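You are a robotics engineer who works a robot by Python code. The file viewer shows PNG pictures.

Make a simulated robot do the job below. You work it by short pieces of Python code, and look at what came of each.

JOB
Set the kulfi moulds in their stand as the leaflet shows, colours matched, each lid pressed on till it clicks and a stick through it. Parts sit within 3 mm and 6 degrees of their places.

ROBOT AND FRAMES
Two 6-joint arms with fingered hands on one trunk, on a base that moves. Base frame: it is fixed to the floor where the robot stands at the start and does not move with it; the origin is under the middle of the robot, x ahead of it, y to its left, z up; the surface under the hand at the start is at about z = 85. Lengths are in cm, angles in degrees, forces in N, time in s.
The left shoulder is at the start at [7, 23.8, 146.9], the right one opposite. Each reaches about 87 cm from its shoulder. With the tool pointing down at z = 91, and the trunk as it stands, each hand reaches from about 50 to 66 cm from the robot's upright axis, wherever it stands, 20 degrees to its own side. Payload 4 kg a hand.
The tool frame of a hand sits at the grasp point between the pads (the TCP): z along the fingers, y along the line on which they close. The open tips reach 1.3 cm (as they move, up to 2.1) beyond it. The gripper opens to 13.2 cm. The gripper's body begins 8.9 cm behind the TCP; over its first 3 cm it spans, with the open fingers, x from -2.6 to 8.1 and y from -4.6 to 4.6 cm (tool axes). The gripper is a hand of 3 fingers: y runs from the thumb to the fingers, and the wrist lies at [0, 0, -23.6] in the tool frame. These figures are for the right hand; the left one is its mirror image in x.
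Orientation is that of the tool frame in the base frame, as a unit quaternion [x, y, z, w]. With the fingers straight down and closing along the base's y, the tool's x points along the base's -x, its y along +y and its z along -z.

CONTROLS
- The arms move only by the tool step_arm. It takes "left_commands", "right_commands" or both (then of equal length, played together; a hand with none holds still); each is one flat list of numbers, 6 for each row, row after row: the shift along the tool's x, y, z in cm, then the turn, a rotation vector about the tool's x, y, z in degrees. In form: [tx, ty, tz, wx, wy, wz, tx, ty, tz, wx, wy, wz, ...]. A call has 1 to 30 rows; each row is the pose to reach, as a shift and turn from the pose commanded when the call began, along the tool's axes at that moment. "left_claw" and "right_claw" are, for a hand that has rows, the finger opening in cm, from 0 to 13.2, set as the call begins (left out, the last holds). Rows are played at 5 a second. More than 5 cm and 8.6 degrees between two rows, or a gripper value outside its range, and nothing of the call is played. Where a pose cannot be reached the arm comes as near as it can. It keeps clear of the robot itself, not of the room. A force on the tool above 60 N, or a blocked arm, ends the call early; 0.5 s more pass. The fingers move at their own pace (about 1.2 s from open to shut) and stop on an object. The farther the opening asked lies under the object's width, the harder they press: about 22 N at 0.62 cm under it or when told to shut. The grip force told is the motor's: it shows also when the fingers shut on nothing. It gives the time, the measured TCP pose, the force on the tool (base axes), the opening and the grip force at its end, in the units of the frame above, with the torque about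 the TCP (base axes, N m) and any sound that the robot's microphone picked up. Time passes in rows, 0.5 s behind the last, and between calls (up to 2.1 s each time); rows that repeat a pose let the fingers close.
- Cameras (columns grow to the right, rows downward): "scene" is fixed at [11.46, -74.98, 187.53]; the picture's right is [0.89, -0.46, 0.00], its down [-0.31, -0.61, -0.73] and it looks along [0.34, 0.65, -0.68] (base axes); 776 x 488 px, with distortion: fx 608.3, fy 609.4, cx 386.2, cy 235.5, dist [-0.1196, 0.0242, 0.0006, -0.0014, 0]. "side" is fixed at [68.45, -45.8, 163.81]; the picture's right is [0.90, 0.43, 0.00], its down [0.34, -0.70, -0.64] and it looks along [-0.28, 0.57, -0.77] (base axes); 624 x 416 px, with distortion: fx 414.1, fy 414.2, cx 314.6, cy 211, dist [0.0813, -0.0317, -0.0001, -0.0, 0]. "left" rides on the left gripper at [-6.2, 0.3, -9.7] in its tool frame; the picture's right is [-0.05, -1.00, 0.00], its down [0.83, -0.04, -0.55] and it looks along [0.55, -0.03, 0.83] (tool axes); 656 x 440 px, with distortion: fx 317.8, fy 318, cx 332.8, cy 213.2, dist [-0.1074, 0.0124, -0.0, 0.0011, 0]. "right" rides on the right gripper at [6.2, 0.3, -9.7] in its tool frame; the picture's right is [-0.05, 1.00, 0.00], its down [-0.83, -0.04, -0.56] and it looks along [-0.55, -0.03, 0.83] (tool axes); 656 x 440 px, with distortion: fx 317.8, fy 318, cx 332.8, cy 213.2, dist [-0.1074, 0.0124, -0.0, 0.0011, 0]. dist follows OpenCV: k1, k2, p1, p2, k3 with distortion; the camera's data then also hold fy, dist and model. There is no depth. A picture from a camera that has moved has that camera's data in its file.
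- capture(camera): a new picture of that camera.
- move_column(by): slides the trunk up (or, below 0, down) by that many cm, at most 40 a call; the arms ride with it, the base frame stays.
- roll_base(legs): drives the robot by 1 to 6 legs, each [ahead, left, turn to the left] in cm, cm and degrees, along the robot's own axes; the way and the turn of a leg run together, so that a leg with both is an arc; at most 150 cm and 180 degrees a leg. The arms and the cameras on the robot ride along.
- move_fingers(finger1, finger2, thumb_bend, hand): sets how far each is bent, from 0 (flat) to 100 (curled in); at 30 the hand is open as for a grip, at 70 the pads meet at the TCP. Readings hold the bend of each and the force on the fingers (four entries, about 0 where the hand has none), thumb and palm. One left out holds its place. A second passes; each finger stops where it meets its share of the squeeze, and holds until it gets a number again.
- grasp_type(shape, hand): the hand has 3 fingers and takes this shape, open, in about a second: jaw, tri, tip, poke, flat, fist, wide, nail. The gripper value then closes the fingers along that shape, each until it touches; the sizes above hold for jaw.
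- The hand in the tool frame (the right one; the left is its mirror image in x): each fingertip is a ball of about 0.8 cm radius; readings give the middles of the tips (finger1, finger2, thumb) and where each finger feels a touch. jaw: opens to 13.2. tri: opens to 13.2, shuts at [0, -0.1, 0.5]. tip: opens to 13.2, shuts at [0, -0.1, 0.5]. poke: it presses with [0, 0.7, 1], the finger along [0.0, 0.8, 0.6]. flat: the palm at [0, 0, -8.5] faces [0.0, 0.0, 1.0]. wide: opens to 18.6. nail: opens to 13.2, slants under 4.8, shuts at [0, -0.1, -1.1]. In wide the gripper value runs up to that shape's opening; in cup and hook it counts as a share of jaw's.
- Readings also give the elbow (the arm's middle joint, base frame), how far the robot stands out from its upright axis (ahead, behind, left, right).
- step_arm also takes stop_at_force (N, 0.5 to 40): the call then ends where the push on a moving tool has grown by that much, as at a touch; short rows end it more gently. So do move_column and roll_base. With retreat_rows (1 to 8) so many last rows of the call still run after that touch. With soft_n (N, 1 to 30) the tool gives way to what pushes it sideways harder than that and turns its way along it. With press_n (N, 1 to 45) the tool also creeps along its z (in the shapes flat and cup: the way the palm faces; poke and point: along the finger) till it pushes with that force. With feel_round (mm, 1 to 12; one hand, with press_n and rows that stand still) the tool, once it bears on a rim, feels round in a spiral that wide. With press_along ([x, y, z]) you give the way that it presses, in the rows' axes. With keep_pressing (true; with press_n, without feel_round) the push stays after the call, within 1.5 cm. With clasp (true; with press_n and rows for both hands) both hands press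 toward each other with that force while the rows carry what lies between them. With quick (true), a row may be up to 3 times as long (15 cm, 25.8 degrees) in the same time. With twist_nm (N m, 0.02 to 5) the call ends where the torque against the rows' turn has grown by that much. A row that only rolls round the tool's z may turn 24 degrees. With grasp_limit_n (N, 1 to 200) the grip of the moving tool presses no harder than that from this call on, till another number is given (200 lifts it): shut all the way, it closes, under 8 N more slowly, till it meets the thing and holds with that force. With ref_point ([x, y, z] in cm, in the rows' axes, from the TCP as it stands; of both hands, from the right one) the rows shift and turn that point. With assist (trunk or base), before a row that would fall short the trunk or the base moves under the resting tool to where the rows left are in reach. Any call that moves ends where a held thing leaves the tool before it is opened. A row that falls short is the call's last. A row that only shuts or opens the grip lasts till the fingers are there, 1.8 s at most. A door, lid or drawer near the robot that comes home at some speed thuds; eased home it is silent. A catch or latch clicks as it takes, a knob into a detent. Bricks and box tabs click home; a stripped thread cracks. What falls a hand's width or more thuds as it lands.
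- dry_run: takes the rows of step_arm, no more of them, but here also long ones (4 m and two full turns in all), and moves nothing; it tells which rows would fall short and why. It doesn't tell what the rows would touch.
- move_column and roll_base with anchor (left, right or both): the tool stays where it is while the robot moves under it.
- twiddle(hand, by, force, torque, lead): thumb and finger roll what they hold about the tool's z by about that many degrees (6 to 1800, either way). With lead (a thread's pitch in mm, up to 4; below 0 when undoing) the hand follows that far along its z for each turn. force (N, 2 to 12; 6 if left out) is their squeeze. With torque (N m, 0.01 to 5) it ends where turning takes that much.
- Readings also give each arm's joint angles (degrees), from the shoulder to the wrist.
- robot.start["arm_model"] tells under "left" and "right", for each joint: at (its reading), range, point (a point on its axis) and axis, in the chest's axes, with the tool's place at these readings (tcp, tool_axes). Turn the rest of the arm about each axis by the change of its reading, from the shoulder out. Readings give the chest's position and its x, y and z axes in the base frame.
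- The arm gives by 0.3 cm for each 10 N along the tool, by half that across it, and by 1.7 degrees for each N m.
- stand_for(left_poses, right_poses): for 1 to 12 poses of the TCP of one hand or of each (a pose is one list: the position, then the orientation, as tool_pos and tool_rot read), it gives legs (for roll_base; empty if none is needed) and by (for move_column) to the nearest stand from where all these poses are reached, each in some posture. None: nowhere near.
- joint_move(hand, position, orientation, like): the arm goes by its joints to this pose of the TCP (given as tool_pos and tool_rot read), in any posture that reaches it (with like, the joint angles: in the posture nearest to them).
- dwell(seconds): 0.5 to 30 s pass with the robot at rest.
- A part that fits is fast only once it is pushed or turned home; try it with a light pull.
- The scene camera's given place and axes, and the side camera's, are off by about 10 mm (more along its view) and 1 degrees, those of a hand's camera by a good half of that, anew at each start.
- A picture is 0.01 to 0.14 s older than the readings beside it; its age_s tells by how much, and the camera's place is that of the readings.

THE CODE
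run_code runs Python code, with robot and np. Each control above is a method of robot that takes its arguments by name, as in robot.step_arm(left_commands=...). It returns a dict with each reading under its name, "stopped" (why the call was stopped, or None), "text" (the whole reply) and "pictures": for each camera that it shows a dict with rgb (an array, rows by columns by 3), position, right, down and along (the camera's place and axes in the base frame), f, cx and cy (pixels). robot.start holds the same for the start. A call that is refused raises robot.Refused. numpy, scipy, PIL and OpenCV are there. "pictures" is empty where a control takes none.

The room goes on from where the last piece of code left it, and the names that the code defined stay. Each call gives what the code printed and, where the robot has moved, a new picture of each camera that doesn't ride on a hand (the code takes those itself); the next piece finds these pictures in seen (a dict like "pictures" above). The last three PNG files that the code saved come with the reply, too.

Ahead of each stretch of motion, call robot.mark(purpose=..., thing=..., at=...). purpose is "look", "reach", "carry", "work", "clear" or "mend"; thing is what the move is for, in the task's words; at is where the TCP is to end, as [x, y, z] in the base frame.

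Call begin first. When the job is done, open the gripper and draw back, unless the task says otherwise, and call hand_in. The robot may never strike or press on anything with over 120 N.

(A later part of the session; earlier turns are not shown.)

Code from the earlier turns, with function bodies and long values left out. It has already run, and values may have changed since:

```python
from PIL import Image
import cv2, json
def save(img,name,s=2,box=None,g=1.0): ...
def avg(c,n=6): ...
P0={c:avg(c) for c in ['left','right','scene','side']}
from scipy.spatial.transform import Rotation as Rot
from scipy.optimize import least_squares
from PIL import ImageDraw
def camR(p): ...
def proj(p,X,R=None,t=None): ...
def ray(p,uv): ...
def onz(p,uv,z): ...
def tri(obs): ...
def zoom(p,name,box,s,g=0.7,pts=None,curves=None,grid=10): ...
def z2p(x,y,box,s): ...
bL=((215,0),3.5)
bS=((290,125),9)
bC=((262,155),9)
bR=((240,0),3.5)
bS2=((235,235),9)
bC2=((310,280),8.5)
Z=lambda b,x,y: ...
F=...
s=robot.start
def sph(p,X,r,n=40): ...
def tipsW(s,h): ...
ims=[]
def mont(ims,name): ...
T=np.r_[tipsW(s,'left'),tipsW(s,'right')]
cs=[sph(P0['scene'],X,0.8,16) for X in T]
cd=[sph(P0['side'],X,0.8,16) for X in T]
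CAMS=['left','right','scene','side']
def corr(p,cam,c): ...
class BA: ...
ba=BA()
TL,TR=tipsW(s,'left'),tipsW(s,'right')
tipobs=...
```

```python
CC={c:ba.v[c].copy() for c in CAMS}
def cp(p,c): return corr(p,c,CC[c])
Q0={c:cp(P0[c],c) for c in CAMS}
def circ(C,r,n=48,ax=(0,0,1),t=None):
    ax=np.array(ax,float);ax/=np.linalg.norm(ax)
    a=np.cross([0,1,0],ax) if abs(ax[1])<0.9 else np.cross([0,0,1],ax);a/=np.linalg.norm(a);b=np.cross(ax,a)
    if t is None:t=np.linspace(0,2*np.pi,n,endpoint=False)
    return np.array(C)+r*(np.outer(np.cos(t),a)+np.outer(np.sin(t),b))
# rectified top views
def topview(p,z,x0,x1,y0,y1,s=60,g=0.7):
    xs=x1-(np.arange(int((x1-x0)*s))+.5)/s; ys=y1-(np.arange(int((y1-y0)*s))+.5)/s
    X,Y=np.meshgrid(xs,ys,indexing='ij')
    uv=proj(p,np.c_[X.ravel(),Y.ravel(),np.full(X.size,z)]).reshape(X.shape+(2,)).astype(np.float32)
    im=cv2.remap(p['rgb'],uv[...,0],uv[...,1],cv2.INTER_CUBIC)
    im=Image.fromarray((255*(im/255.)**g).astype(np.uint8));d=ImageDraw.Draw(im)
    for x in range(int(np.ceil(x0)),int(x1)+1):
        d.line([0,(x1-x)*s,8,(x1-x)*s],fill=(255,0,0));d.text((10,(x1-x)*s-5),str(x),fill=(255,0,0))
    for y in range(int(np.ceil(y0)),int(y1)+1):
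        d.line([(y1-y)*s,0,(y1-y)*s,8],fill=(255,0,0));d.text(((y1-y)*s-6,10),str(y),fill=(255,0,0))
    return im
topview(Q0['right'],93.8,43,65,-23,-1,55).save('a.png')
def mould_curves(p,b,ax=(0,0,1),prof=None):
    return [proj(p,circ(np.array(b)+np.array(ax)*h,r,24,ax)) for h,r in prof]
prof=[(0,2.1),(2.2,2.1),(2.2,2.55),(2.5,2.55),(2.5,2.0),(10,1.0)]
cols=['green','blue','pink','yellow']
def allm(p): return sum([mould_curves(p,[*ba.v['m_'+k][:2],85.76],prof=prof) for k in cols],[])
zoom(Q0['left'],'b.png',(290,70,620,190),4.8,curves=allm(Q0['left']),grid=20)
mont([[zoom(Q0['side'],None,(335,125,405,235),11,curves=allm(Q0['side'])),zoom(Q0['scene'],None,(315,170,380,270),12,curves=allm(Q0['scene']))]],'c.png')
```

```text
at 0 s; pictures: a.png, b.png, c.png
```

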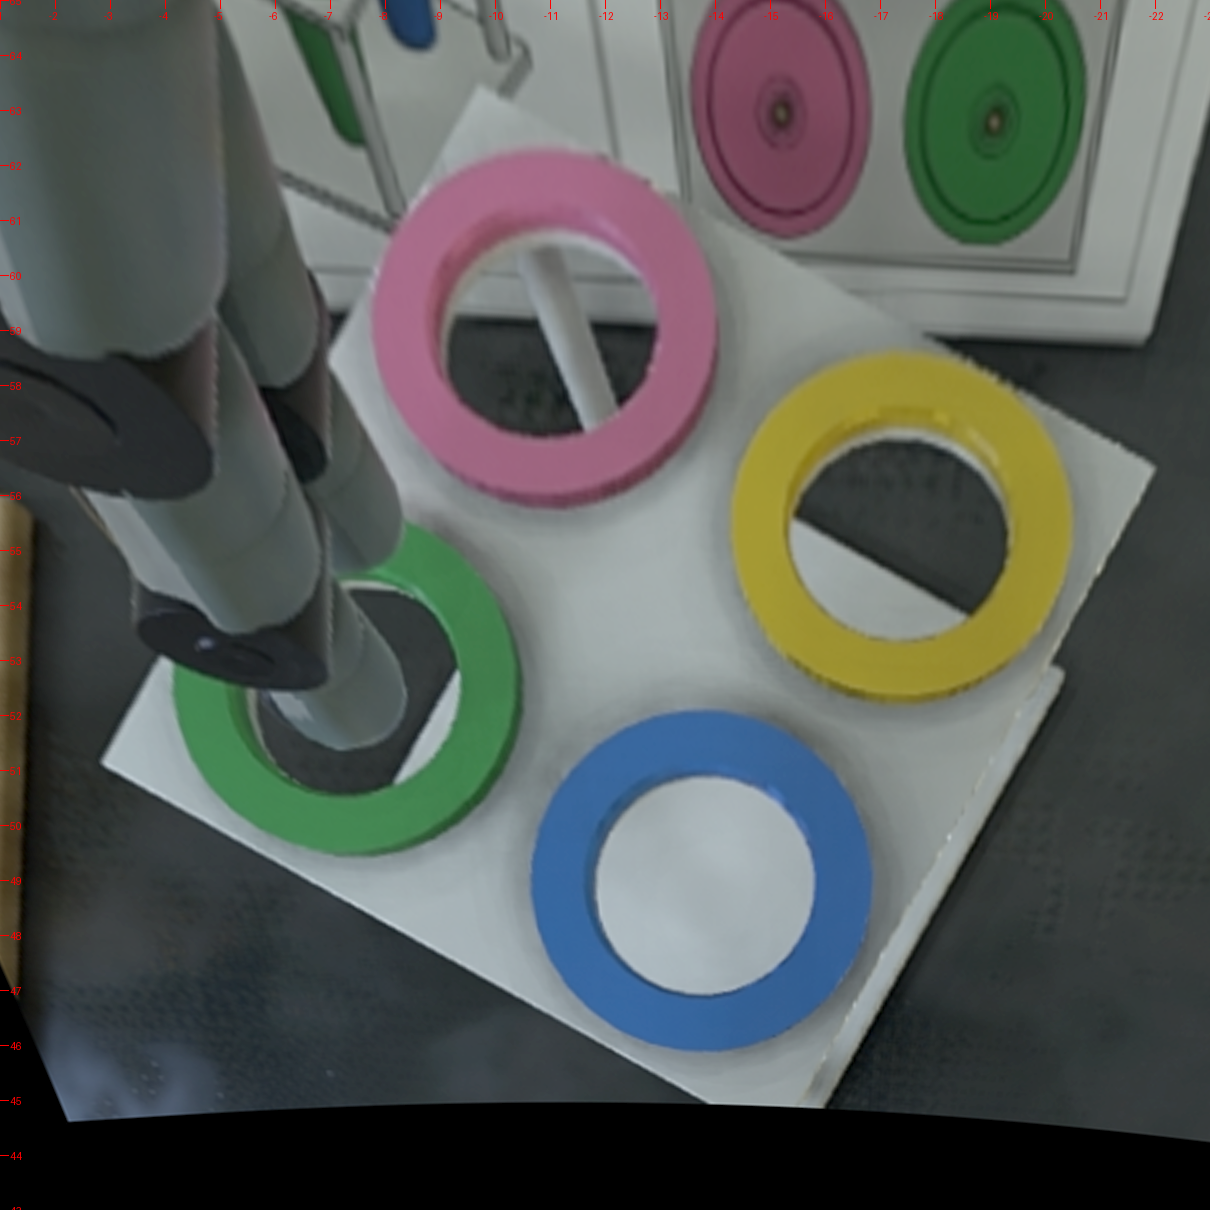

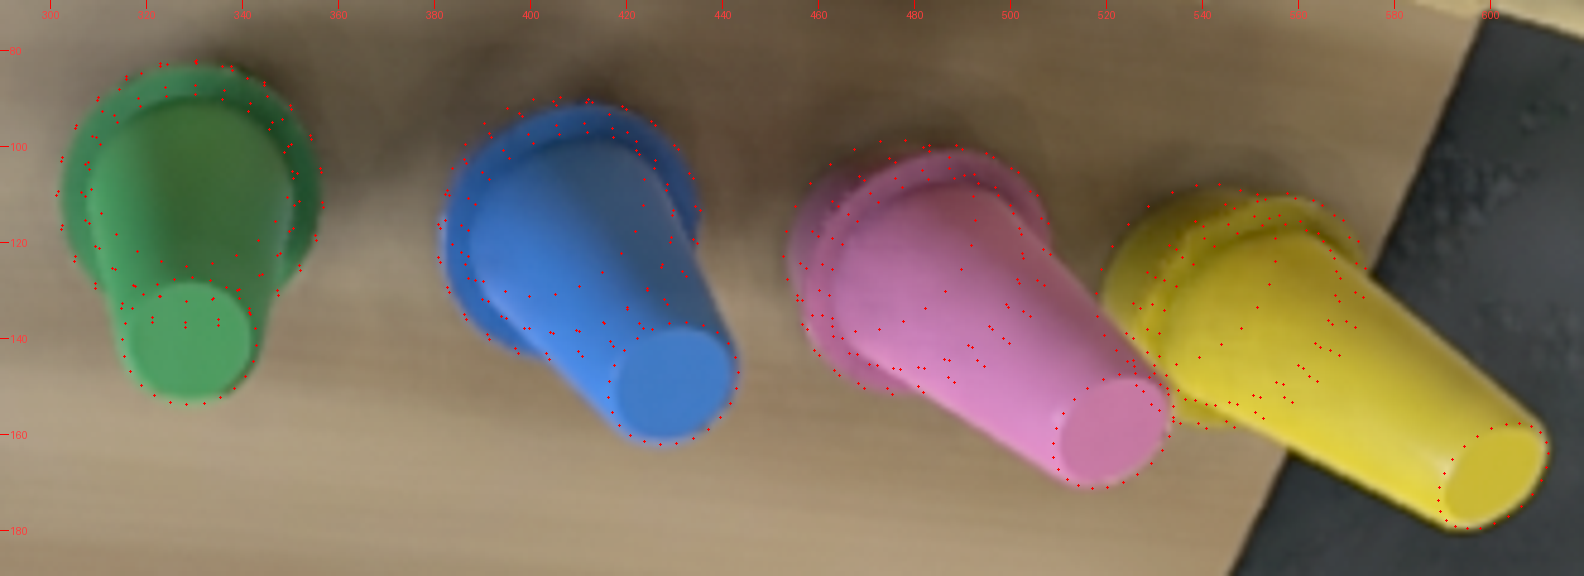

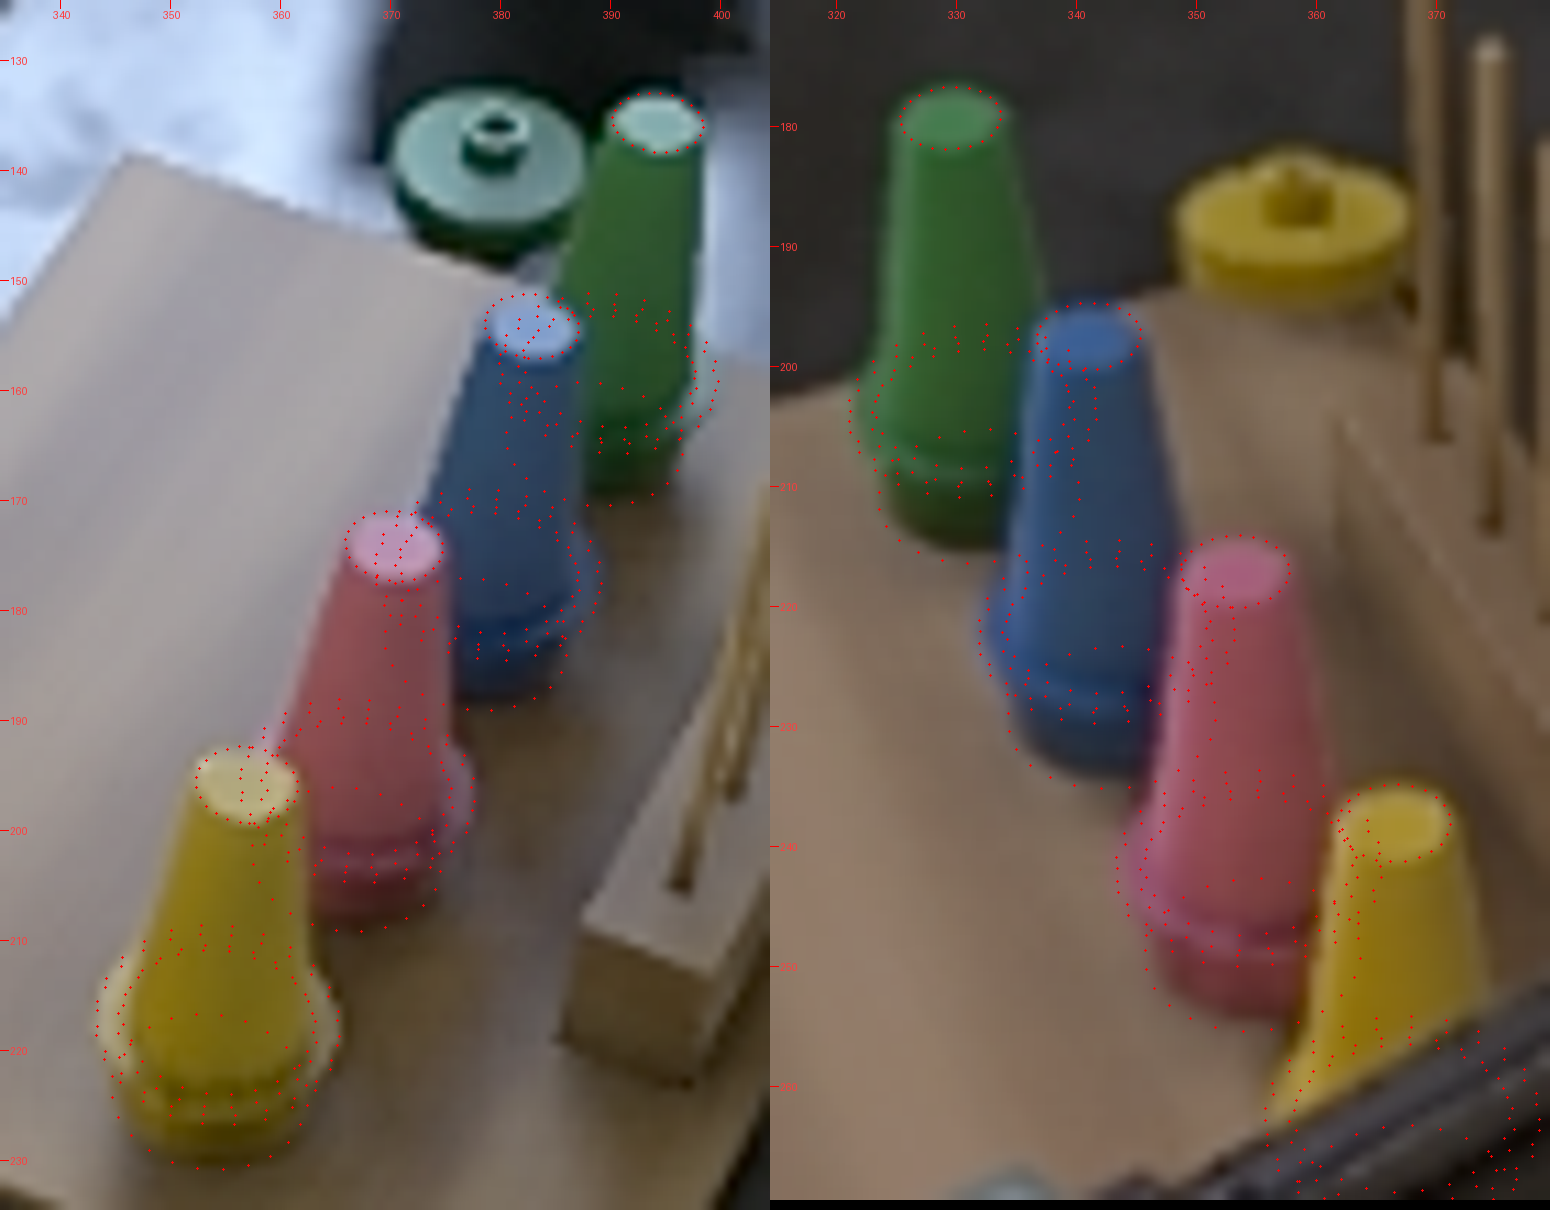

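```python
AM=robot.start['arm_model']
def fk_chest(h,q,pts=False):
    m=AM[h];R=np.eye(3);t=np.zeros(3);out=[]
    for i in range(7):
        p=np.array(m['point'][i]);out.append(R@p+t)
        if i==2:continue
        a=np.array(m['axis'][i]);a=a/np.linalg.norm(a)
        Ri=Rot.from_rotvec(a*np.radians(q[i]-m['at'][i])).as_matrix()
        t=R@(p-Ri@p)+t;R=R@Ri
    T=np.array(m['tool_axes']).T;u,_,vt=np.linalg.svd(T);T=u@vt
    if pts:return R@np.array(m['tcp'])+t,R@T,np.array(out)
    return R@np.array(m['tcp'])+t,R@T
CH=[np.array(s['chest position']),np.array(s['chest axes']).T]
def fk(h,q,ch=None):
    ch=ch or CH;p,R=fk_chest(h,q);return ch[0]+ch[1]@p,ch[1]@R
def ik(h,p,R,q0=None,ch=None):
    q0=np.array(AM[h]['at'] if q0 is None else q0,float);idx=[0,1,3,4,5,6]
    rg=np.array(AM[h]['range'])[idx]
    def f(x):
        q=np.zeros(7);q[idx]=x;pp,RR=fk(h,q,ch)
        return np.r_[pp-p,np.degrees(Rot.from_matrix(RR@R.T).as_rotvec())*0.3]
    o=least_squares(f,np.clip(q0[idx],rg[:,0]+.01,rg[:,1]-.01),bounds=(rg[:,0],rg[:,1]),max_nfev=60)
    q=np.zeros(7);q[idx]=o.x;return q,np.linalg.norm(o.fun)
RD=np.diag([-1.,1,-1])
def rz(a):return Rot.from_euler('z',a,degrees=True).as_matrix()
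def rx(a):return Rot.from_euler('x',a,degrees=True).as_matrix()
def ry(a):return Rot.from_euler('y',a,degrees=True).as_matrix()
for h in ['left','right']:print(fk(h,AM[h]['at'])[0])
RING={'blue':np.array([49.0,-13.75]),'yellow':np.array([55.5,-17.4]),'pink':np.array([59.15,-10.9]),'green':np.array([52.65,-7.3])}
def t(h,n,p,R,ch=None,q0=None):
    q,e=ik(h,np.array(p,float),R,q0,ch);print(h,n,np.array(p),q.round(0),'err %.2f'%e);return q
for yaw in (0,-90,90):
  print('yaw',yaw)
  for k in cols:t('left','m'+k,[*ba.v['m_'+k][:2],93],rz(yaw)@RD)
for k in cols:
    for z in (95,104):t('right','ring'+k,[*RING[k],z],RD)
for k in cols:
    for z in (96,100):t('left','ring'+k,[*RING[k],z],RD)
for k in cols:
    for h in ['left','right']:t(h,'lid'+k,[*ba.v['l_'+k][:2],86.5],RD)
mont([[zoom(Q0['side'],None,(370,0,490,130),6,g=.55),zoom(Q0['scene'],None,(290,10,390,165),6,g=.55)],[zoom(Q0['side'],None,(230,170,340,350),4,g=.55),zoom(Q0['scene'],None,(385,195,490,370),4,g=.55)]],'a.png')
```

```text
[ 53.89  33.48 108.28]
[ 51.38 -17.07  98.78]
yaw 0
left mgreen [52.34 33.92 93.  ] [ 21.  13.   0.  71.  12. -92.  86.] err 0.00
left mblue [52.03 26.52 93.  ] [ 19.   3.   0.  74.   3. -94.  89.] err 0.00
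left mpink [51.69 19.11 93.  ] [ 19.  -6.   0.  75.  -6. -94.  92.] err 0.00
left myellow [51.39 11.74 93.  ] [ 19. -16.   0.  72. -15. -92.  95.] err 0.00
yaw -90
left mgreen [52.34 33.92 93.  ] [ 21.  13.   0.  71.  12. -92.  -4.] err 0.00
left mblue [52.03 26.52 93.  ] [ 19.   3.   0.  74.   3. -94.  -1.] err 0.00
left mpink [51.69 19.11 93.  ] [ 19.  -6.   0.  75.  -6. -94.   2.] err 0.00
left myellow [51.39 11.74 93.  ] [ 19. -16.   0.  72. -15. -92.   5.] err 0.00
yaw 90
left mgreen [52.34 33.92 93.  ] [ 22.  13.   0.  69.  13. -92. 172.] err 1.06
left mblue [52.03 26.52 93.  ] [ 20.   4.   0.  73.   5. -94. 172.] err 2.09
left mpink [51.69 19.11 93.  ] [ 18.  -6.   0.  77.  -5. -93. 172.] err 2.85
left myellow [51.39 11.74 93.  ] [ 15. -15.   0.  78. -13. -91. 172.] err 3.60
right ringgreen [52.65 -7.3  95.  ] [ 23. -21.   0.  68. -19. -92. -82.] err 0.00
right ringgreen [ 52.65  -7.3  104.  ] [  25.  -23.    0.   81.  -21. -107.  -86.] err 0.48
right ringblue [ 49.   -13.75  95.  ] [ 14. -15.   0.  83. -14. -97. -88.] err 0.00
right ringblue [ 49.   -13.75 104.  ] [  17.  -18.    0.   95.  -19. -112.  -92.] err 0.00
right ringpink [ 59.15 -10.9   95.  ] [ 37. -13.   0.  47. -11. -86. -81.] err 0.00
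right ringpink [ 59.15 -10.9  104.  ] [  37.  -15.    0.   64.  -12. -102.  -83.] err 0.00
right ringyellow [ 55.5 -17.4  95. ] [ 27.  -8.   0.  67.  -7. -93. -87.] err 0.00
right ringyellow [ 55.5 -17.4 104. ] [  28.   -9.    0.   80.   -8. -109.  -88.] err 0.00
left ringgreen [52.65 -7.3  96.  ] [ 59. -23.   0.   2.   1. -68. 110.] err 5.01
left ringgreen [ 52.65  -7.3  100.  ] [ 63. -23.   0.   2.   4. -75. 110.] err 5.83
left ringblue [ 49.   -13.75  96.  ] [ 57. -23.   0.   2.  13. -67. 104.] err 9.12
left ringblue [ 49.   -13.75 100.  ] [ 61. -23.   0.   2.  15. -73. 106.] err 9.85
left ringpink [ 59.15 -10.9   96.  ] [ 58. -23.   0.   6.   3. -60. 108.] err 5.86
left ringpink [ 59.15 -10.9  100.  ] [ 63. -23.   0.   4.   6. -66. 108.] err 5.91
left ringyellow [ 55.5 -17.4  96. ] [ 57. -23.   0.   4.  15. -59. 101.] err 9.93
left ringyellow [ 55.5 -17.4 100. ] [ 62. -23.   0.   3.  18. -64. 103.] err 10.16
left lidgreen [46.69 42.01 86.5 ] [ 13.  22.   0.  64.  22. -80.  81.] err 0.00
right lidgreen [46.69 42.01 86.5 ] [  37.  -23.    0.    6.   54.  -43. -119.] err 27.11
left lidblue [34.86 -5.38 86.5 ] [  4. -23.   0.  68.  -4. -82.  95.] err 7.93
right lidblue [34.86 -5.38 86.5 ] [ -8. -23.   0.  88. -16. -83. -90.] err 2.76
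left lidpink [34.36 20.65 86.5 ] [-12.  -6.   0.  99.  -6. -86.  89.] err 0.00
right lidpink [34.36 20.65 86.5 ] [ 38. -23.   0.   2.  24. -52. -91.] err 13.97
left lidyellow [61.65 38.   86.5 ] [ 49.  12.   0.  11.   9. -56.  77.] err 2.31
right lidyellow [61.65 38.   86.5 ] [  44.  -23.    0.    8.   43.  -36. -108.] err 25.81
at 0 s; pictures: a.png
```

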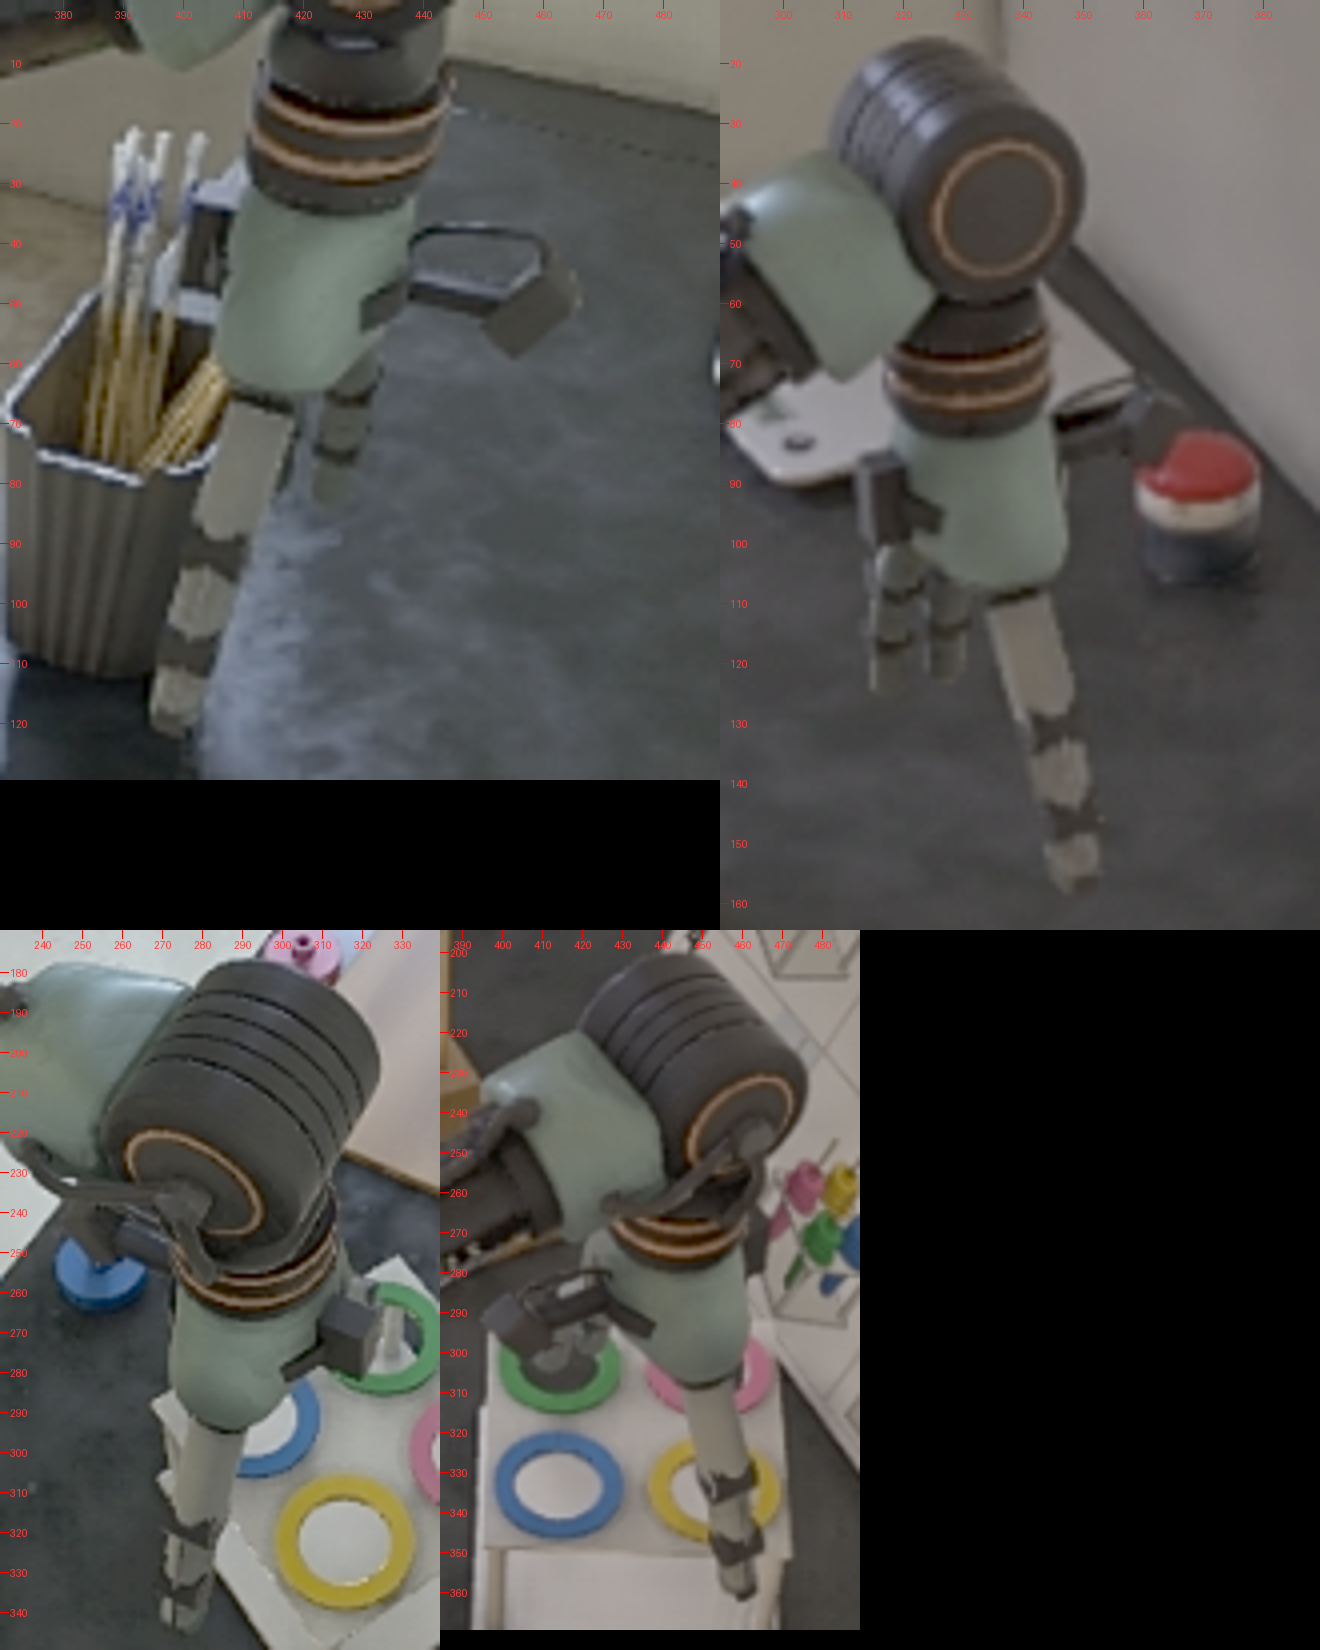

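```python
from scipy.interpolate import PchipInterpolator
S=robot.start
LOG=[]
def pose(h,st=None):
    st=st or S;return np.array(st[h+'_tool_pos'],float),Rot.from_quat(st[h+'_tool_rot']).as_matrix()
def mkpath(p0,R0,wps,n=None,vs=3.5,ws=7.5,ramp=2.0):
    ps=[np.array(p0,float)]+[np.array(w[0],float) for w in wps];Rs=[R0]+[w[1] for w in wps]
    Rm=Rs[len(Rs)//2]
    rv=np.array([Rot.from_matrix(R@Rm.T).as_rotvec() for R in Rs]);ps=np.array(ps)
    d=[max(np.linalg.norm(ps[i+1]-ps[i])/vs,np.degrees(Rot.from_matrix(Rs[i+1]@Rs[i].T).magnitude())/ws,1e-3) for i in range(len(wps))]
    u=np.r_[0,np.cumsum(d)];fp=PchipInterpolator(u,ps);fr=PchipInterpolator(u,rv)
    uu=np.linspace(0,u[-1],400);pp=fp(uu);rr=Rot.from_rotvec(fr(uu))
    ds=np.maximum(np.linalg.norm(np.diff(pp,axis=0),axis=1)/vs,np.degrees((rr[1:]*rr[:-1].inv()).magnitude())/ws)+1e-9
    L=np.r_[0,np.cumsum(ds)]
    if n is None:n=max(1,int(np.ceil(L[-1]+min(ramp,L[-1]))))
    w=np.minimum(1,np.minimum(np.arange(1,n+1),np.arange(n,0,-1))/(ramp+1));c=np.cumsum(w)/w.sum()
    us=np.interp(c*L[-1],L,uu)
    return [(fp(x),Rot.from_rotvec(fr(x)).as_matrix()@Rm) for x in us]
def torows(p0,R0,path):
    return [float(round(v,3)) for p,R in path for v in np.r_[R0.T@(p-p0),np.degrees(Rot.from_matrix(R0.T@R).as_rotvec())]]
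def chest(): return [np.array(S['chest position']),np.array(S['chest axes']).T]
def check(h,path,q0=None,ch=None):
    q=S[h+'_joint angles'] if q0 is None else q0;Q=[];E=[]
    for p,R in path:q,e=ik(h,p,R,q,ch or chest());Q.append(q);E.append(e)
    Q=np.array(Q);print(' ',h,'n',len(path),'maxerr %.2f'%max(E),'bad',[i for i,e in enumerate(E) if e>.1],'qmin',Q.min(0).round(0),'qmax',Q.max(0).round(0));return q
def show(r,hs=('left','right')):
    print('t',r['t'],'stopped',r['stopped'])
    for h in hs:
        p,R=pose(h,r);print(' ',h,p,'z',R[:,2].round(3),'y',R[:,1].round(3),'F',r[h+'_ft_force'],'T',r[h+'_ft_torque'],'gap',r[h+'_finger_gap'],'grip',r[h+'_grasp_force'],'q',np.round(r[h+'_joint angles']))
    known=set(robot.start.keys())
    ex={k:v for k,v in r.items() if k not in known}
    if ex:print('  extra',ex)
    print('  last:',[l for l in r['text'].split('\n') if l.split(':')[0] not in r])
def plan(left=None,right=None,n=None,hold=0,**kw):
    W={'left':left,'right':right};W={h:w for h,w in W.items() if w is not None}
    pa={h:mkpath(*pose(h),w,n,**kw) for h,w in W.items()}
    n=max(len(x) for x in pa.values())
    return {h:(lambda x:x+[x[-1]]*hold)(mkpath(*pose(h),w,n,**kw)) for h,w in W.items()}
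def run(pa,dry=False,quiet=False,**kw):
    global S
    a={h+'_commands':torows(*pose(h),x) for h,x in pa.items()}
    if dry:
        for h,x in pa.items():check(h,x)
        print(robot.dry_run(**a)['text']);return
    r=robot.step_arm(**a,**kw);S=r;LOG.append(r)
    if not quiet:
        show(r,list(pa))
        for h,x in pa.items():
            p,R=pose(h);print('  err',h,p-x[-1][0],np.degrees(Rot.from_matrix(R@x[-1][1].T).as_rotvec()))
    return r
RL=rz(-90)@RD; RLH=rx(-90)@RL; RRH=rx(90)@RD
M={k:ba.v['m_'+k][:2].copy() for k in cols}
for x in (42,46,50):
  for z in (106,110):
    t('left','ho',[x,5,z],RLH);t('right','ho',[x,-1,z],RRH);t('right','ho',[x,-8,z],RRH)
print('holder',[tri([(Q0['side'],a),(Q0['scene'],b)]) for a,b in [((393,79.5),(277,143))]])
zoom(Q0['side'],'a.png',(355,10,440,150),8,g=.5);zoom(Q0['scene'],'b.png',(220,90,320,215),9,g=.5)
```

```text
left ho [ 42   5 106] [  3.   6.   0.  75.  96. -92. -11.] err 0.00
right ho [ 42  -1 106] [   3.    1.    0.   76.   91.  -90. -101.] err 0.00
right ho [ 42  -8 106] [   3.   11.    0.   74.  100.  -93. -102.] err 0.00
left ho [ 42   5 110] [  1.   7.   0.  85.  97. -91.  -4.] err 0.00
right ho [ 42  -1 110] [  1.   1.   0.  85.  91. -90. -93.] err 0.00
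right ho [ 42  -8 110] [  2.  12.   0.  84. 102. -91. -95.] err 0.00
left ho [ 46   5 106] [ 11.   6.   0.  66.  95. -92. -13.] err 0.00
right ho [ 46  -1 106] [  11.    1.    0.   67.   91.  -90. -103.] err 0.00
right ho [ 46  -8 106] [  11.    9.    0.   64.   99.  -94. -104.] err 0.00
left ho [ 46   5 110] [  9.   6.   0.  76.  96. -92.  -5.] err 0.00
right ho [ 46  -1 110] [  9.   1.   0.  77.  91. -90. -95.] err 0.00
right ho [ 46  -8 110] [  9.  11.   0.  75. 100. -93. -96.] err 0.00
left ho [ 50   5 106] [ 20.   5.   0.  54.  94. -93. -17.] err 0.00
right ho [ 50  -1 106] [  19.    1.    0.   54.   91.  -91. -106.] err 0.00
right ho [ 50  -8 106] [  21.    9.    0.   52.   97.  -95. -107.] err 0.00
left ho [ 50   5 110] [ 17.   6.   0.  65.  95. -92.  -8.] err 0.00
right ho [ 50  -1 110] [ 17.   1.   0.  66.  91. -90. -97.] err 0.00
right ho [ 50  -8 110] [ 17.   9.   0.  64.  98. -94. -98.] err 0.00
holder [(array([45.42, 51.16, 98.45]), [array([-0.8,  2.1]), array([-0.5, -2.2])])]
at 0 s; pictures: a.png, b.png
```

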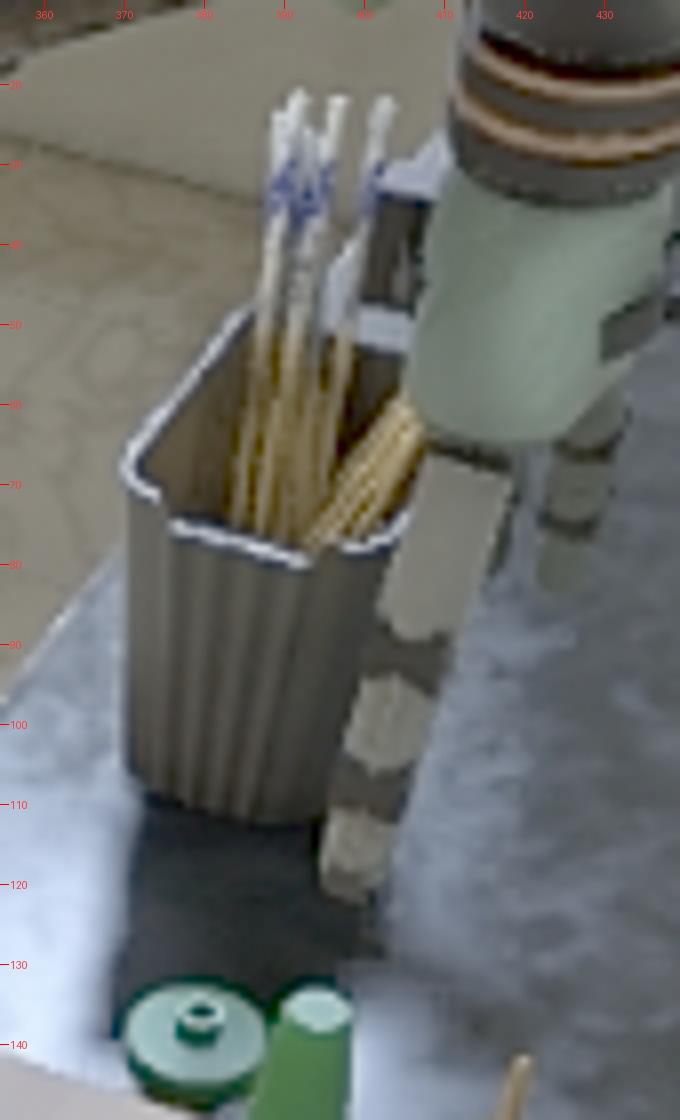

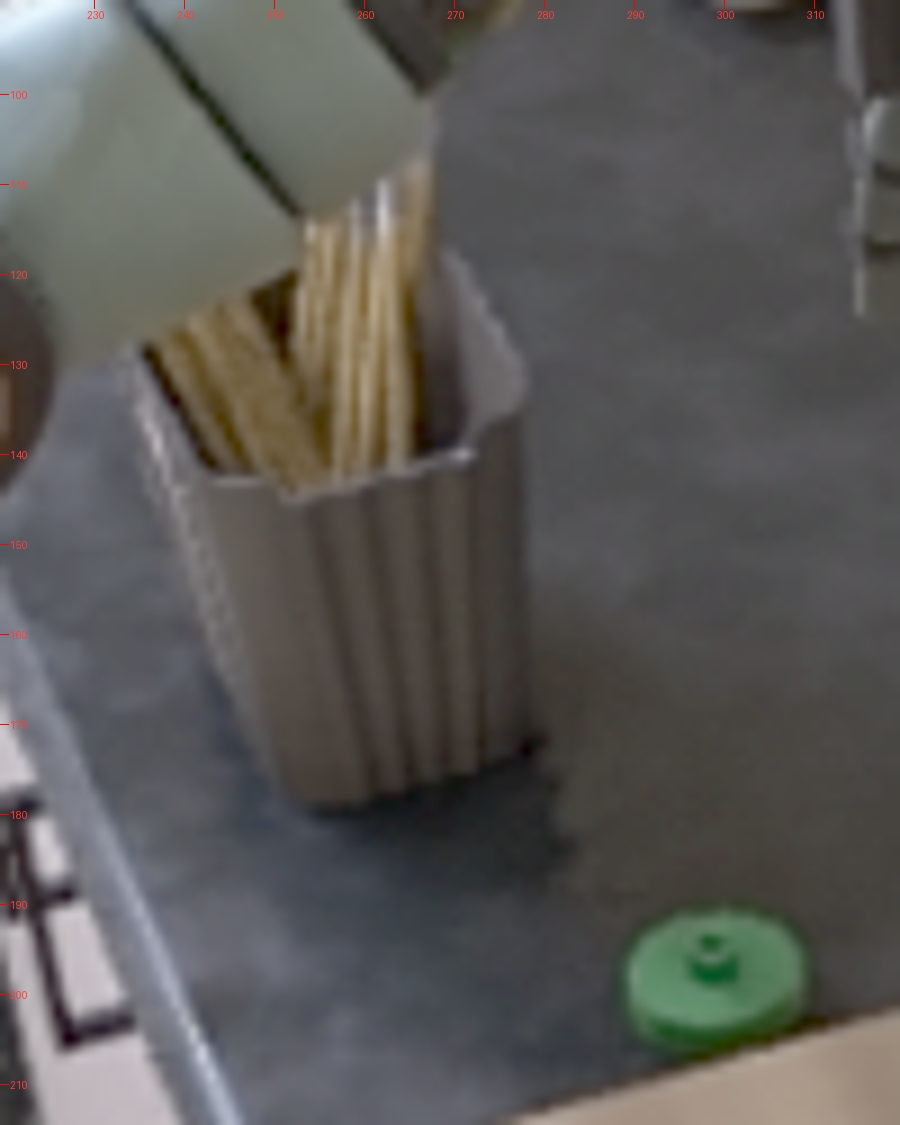

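```python
HO=np.array([50,5,108.]);PRE=np.array([50,-6.5,108.])
pa=plan(left=[([52.4,29,105],rz(-60)@RD),([*M['blue'],99.5],RL)],right=[([51,-14,104],rx(35)@RD),(PRE,RRH)])
run(pa,dry=True)
robot.mark(purpose='reach',thing='blue mould',at=[*map(float,M['blue']),92.8])
r=run(pa,left_claw=5.5,right_claw=6.5)
print(r['text'])
PICS=[]
def grab(cs=('left','right'),n=3):
    o={c:avg(c,n) for c in cs};o['S']=S;PICS.append(o);return o
P1=grab(CAMS)
def mc(p):return sum([mould_curves(p,[*M[k],85.76],prof=[(0,2.0),(2.5,2.45),(10,1.0)]) for k in cols],[])
q=cp(P1['left'],'left');zoom(q,'a.png',(0,0,656,440),2,curves=mc(q),grid=50)
q=cp(P1['right'],'right');zoom(q,'b.png',(0,0,656,440),2,curves=mc(q),grid=50)
```

```text
left n 15 maxerr 0.20 bad [1, 2, 3, 4] qmin [  20.    4.    0.   85.    4. -115.   -0.] qmax [  28.   15.    0.   90.   14. -105.   87.]
  right n 15 maxerr 0.00 bad [] qmin [  17.   -9.    0.   59.   -6. -107. -102.] qmax [ 19.  11.   0.  89.  96. -93. -81.]
every row is in reach
left fingertips at the last pose, as now bent (base frame): [[59.4, 25.2, 99.1], [59.3, 27.6, 99.1], [44.5, 26.4, 99.2]]
right fingertips at the last pose, as now bent (base frame): [[48.7, -6.0, 115.4], [51.1, -6.0, 115.4], [49.9, -6.1, 100.5]]
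t 4.2 stopped None
  left [51.92 26.37 99.73] z [ 0. -0. -1.] y [ 1.  0. -0.] F [-0.1, 0.4, -0.6] T [-0.01, 0.01, 0.01] gap 5.53 grip 0.1 q [  20.    4.    0.   86.    4. -106.   -0.]
  right [ 49.82  -6.42 107.99] z [-0.  1.  0.] y [-0. -0.  1.] F [-0.2, -0.3, -0.5] T [0.02, -0.05, 0.02] gap 6.46 grip 0.1 q [  17.    7.    0.   61.   96.  -94. -102.]
  extra {"left joints allow a turn about the tool's z of": [170.0, -170.0], "right joints allow a turn about the tool's z of": [270.0, -70.0]}
  last: []
  err left [-0.11 -0.15  0.23] [-0.16 -0.    0.16]
  err right [-0.18  0.08 -0.01] [ 0.24 -0.08  0.24]
t: 4.2
left_tool_pos: [51.92, 26.37, 99.73]
left_tool_rot: [0.706, 0.708, -0.001, 0.001]
left_ft_force: [-0.1, 0.4, -0.6]
left_ft_torque: [-0.01, 0.01, 0.01]
left_finger_gap: 5.53
left_grasp_force: 0.1
left_shape: jaw
left_bend: [54.0, 54.0, 53.0]
left_finger forces: [0.0, 0.0, 0.0, 0.0, 0.0, 0.0]
left_fingertips: [[-1.21, 3.53, 0.51], [1.24, 3.5, 0.52], [-0.05, -3.72, 0.43]]
left_joint angles: [19.5, 4.2, 0.0, 86.3, 4.4, -105.7, -0.1]
left_elbow: [20.42, 26.12, 117.55]
right_tool_pos: [49.82, -6.42, 107.99]
right_tool_rot: [-0.002, 0.706, 0.709, -0.001]
right_ft_force: [-0.2, -0.3, -0.5]
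right_ft_torque: [0.02, -0.05, 0.02]
right_finger_gap: 6.46
right_grasp_force: 0.1
right_shape: jaw
right_bend: [51.0, 51.0, 50.0]
right_finger forces: [0.0, 0.1, 0.1, 0.1, 0.1, 0.0]
right_fingertips: [[1.26, 3.93, 0.49], [-1.17, 3.95, 0.5], [-0.05, -4.15, 0.37]]
right_joint angles: [17.4, 7.2, 0.0, 60.7, 96.5, -93.7, -101.9]
right_elbow: [19.36, -27.73, 117.63]
left joints allow a turn about the tool's z of: [170.0, -170.0]
right joints allow a turn about the tool's z of: [270.0, -70.0]
trunk travel left (down, up): [-91.4, 2.6]
robot x, y, heading: [0.01, -0.05, -0.1]
stands out: [58.7, 23.5, 31.0, 33.8]
chest position: [0.45, 0.08, 146.87]
chest axes: [[1.0, 0.0, -0.0024], [0.0, 1.0, 0.0], [0.0024, 0.0, 1.0]]
at 4 s; pictures: scene, side, a.png, b.png
```

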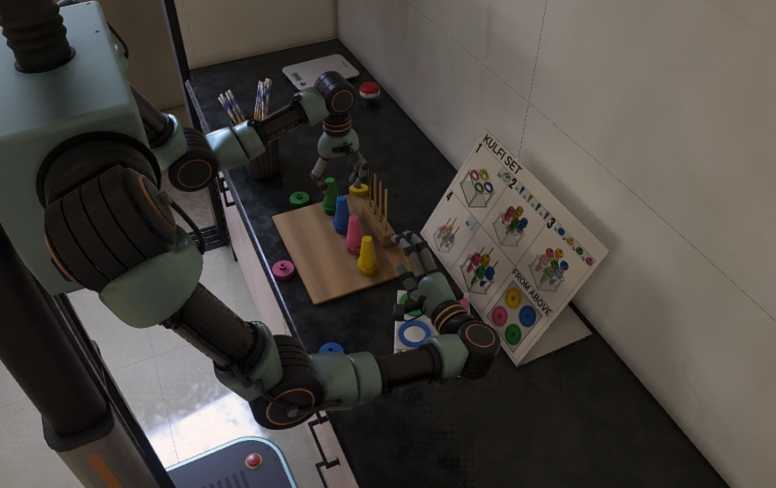

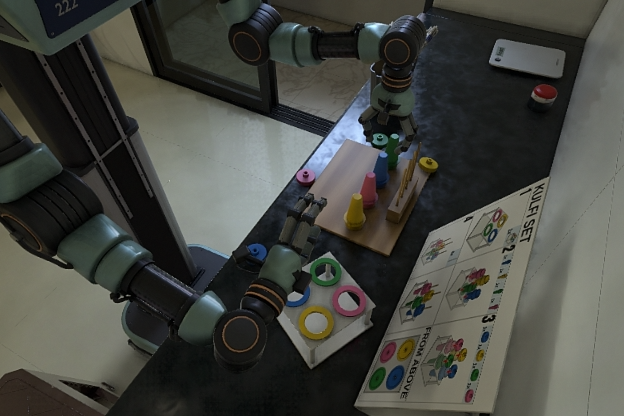

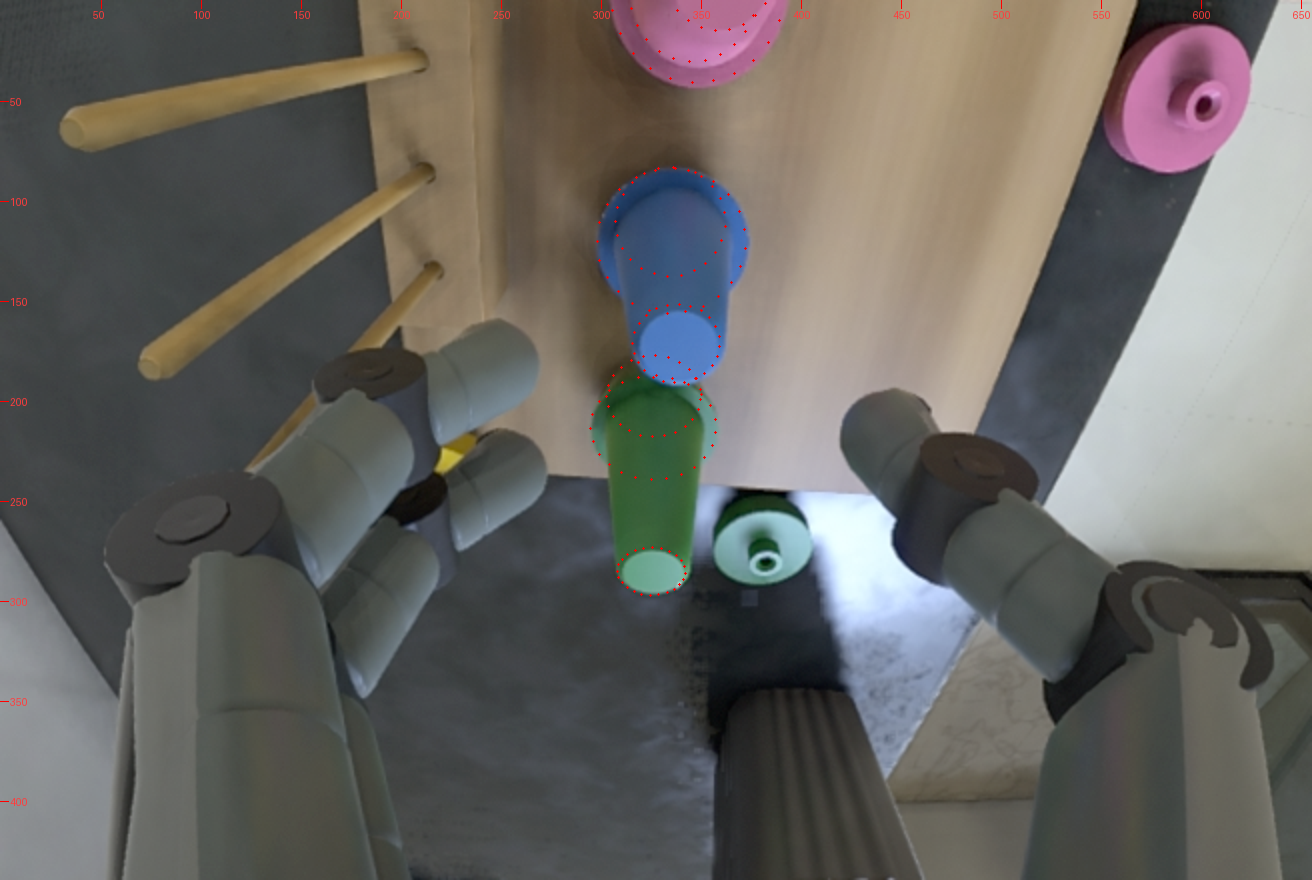

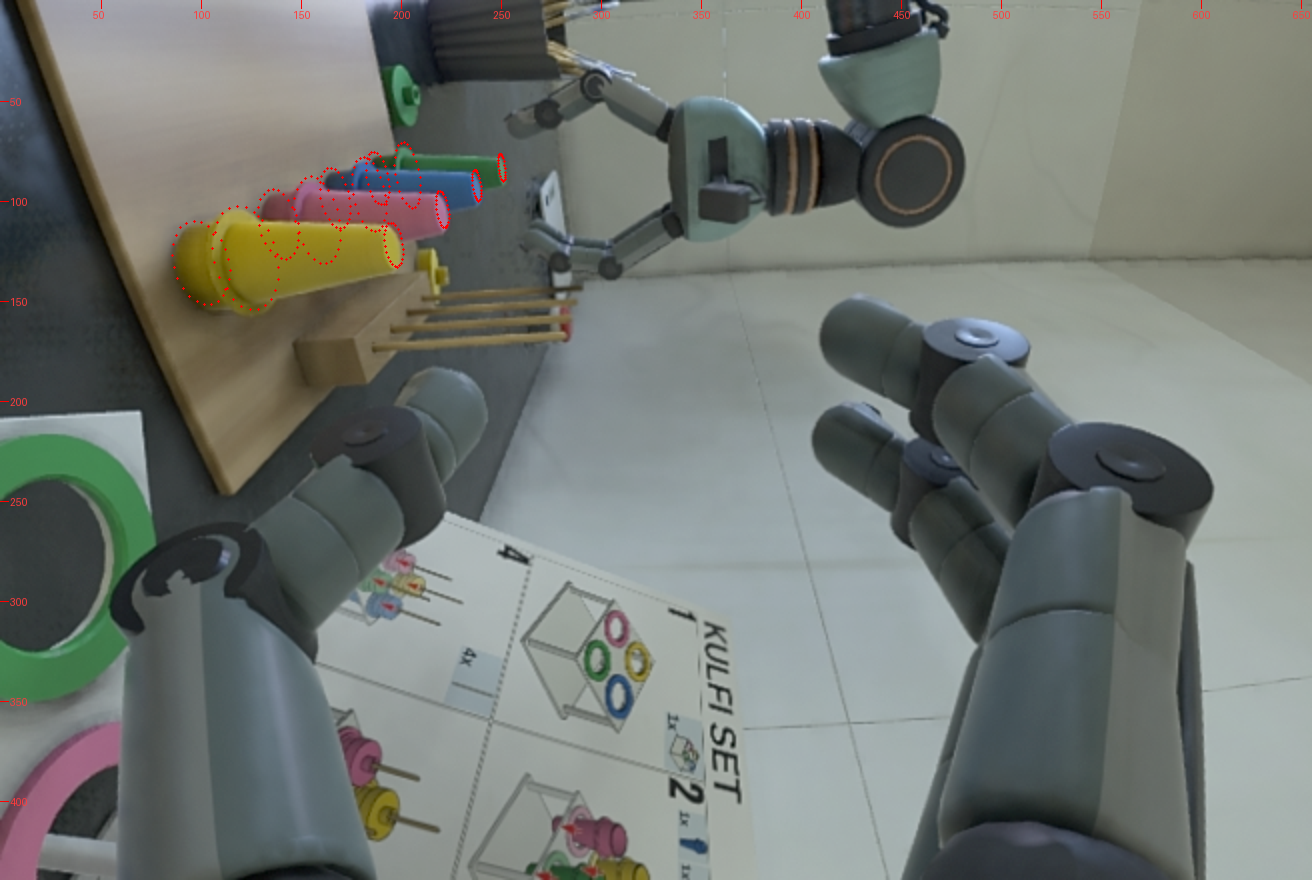

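```python
def onplane(p,uv,X0,n):
    d=ray(p,uv);n=np.array(n,float);return p['position']+d*(((np.array(X0)-p['position'])@n)/(d@n))[:,None]
def totool(h,X,st=None):
    p,R=pose(h,st);return (np.array(X)-p)@R
def toworld(h,x,st=None):
    p,R=pose(h,st);return np.array(x)@R.T+p
ql=cp(P1['left'],'left');qr=cp(P1['right'],'right')
p,R=pose('left')
for nm,uv,xo in [('knuckle',(95,259),-2.1),('kn out',(53,272),-2.1),('dip',(185,185),-2.05),('th knuckle',(590,302),-0.9),('th out',(636,325),-0.9),('th dip',(489,231),-0.9)]:
    print(nm,totool('left',onplane(ql,uv,p+R[:,0]*xo,R[:,0])))
for nm,uv,xo in [('knuckle',(305,133),-2.1),('kn out',(305,139.5),-2.1),('th kn',(298,42),-0.9),('palm',(335,85),-2.6),('cam',(352,100),-7)]:
    print(nm,totool('left',onplane(qr,uv,p+R[:,0]*xo,R[:,0])))
zoom(qr,'a.png',(240,0,500,190),6,grid=20)
zoom(ql,'b.png',(0,0,300,240),5,grid=20,pts=proj(ql,[ba.v[k] for k in ['s1','s2','s3','s4','h1','h4']]))
zoom(qr,'c.png',(150,250,400,440),6,grid=20)
```

```text
knuckle [[-2.1   5.24 -4.78]]
kn out [[-2.1   5.89 -5.21]]
dip [[-2.05  4.58 -1.63]]
th knuckle [[-0.9  -5.78 -4.56]]
th out [[-0.9  -6.55 -5.3 ]]
th dip [[-0.9  -4.3  -1.74]]
knuckle [[-2.1   5.54 -4.66]]
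kn out [[-2.1   6.45 -4.57]]
th kn [[-0.9  -5.55 -4.74]]
palm [[-2.6  -0.56 -8.95]]
cam [[ -7.     0.27 -10.75]]
at 4 s; pictures: a.png, b.png, c.png
```

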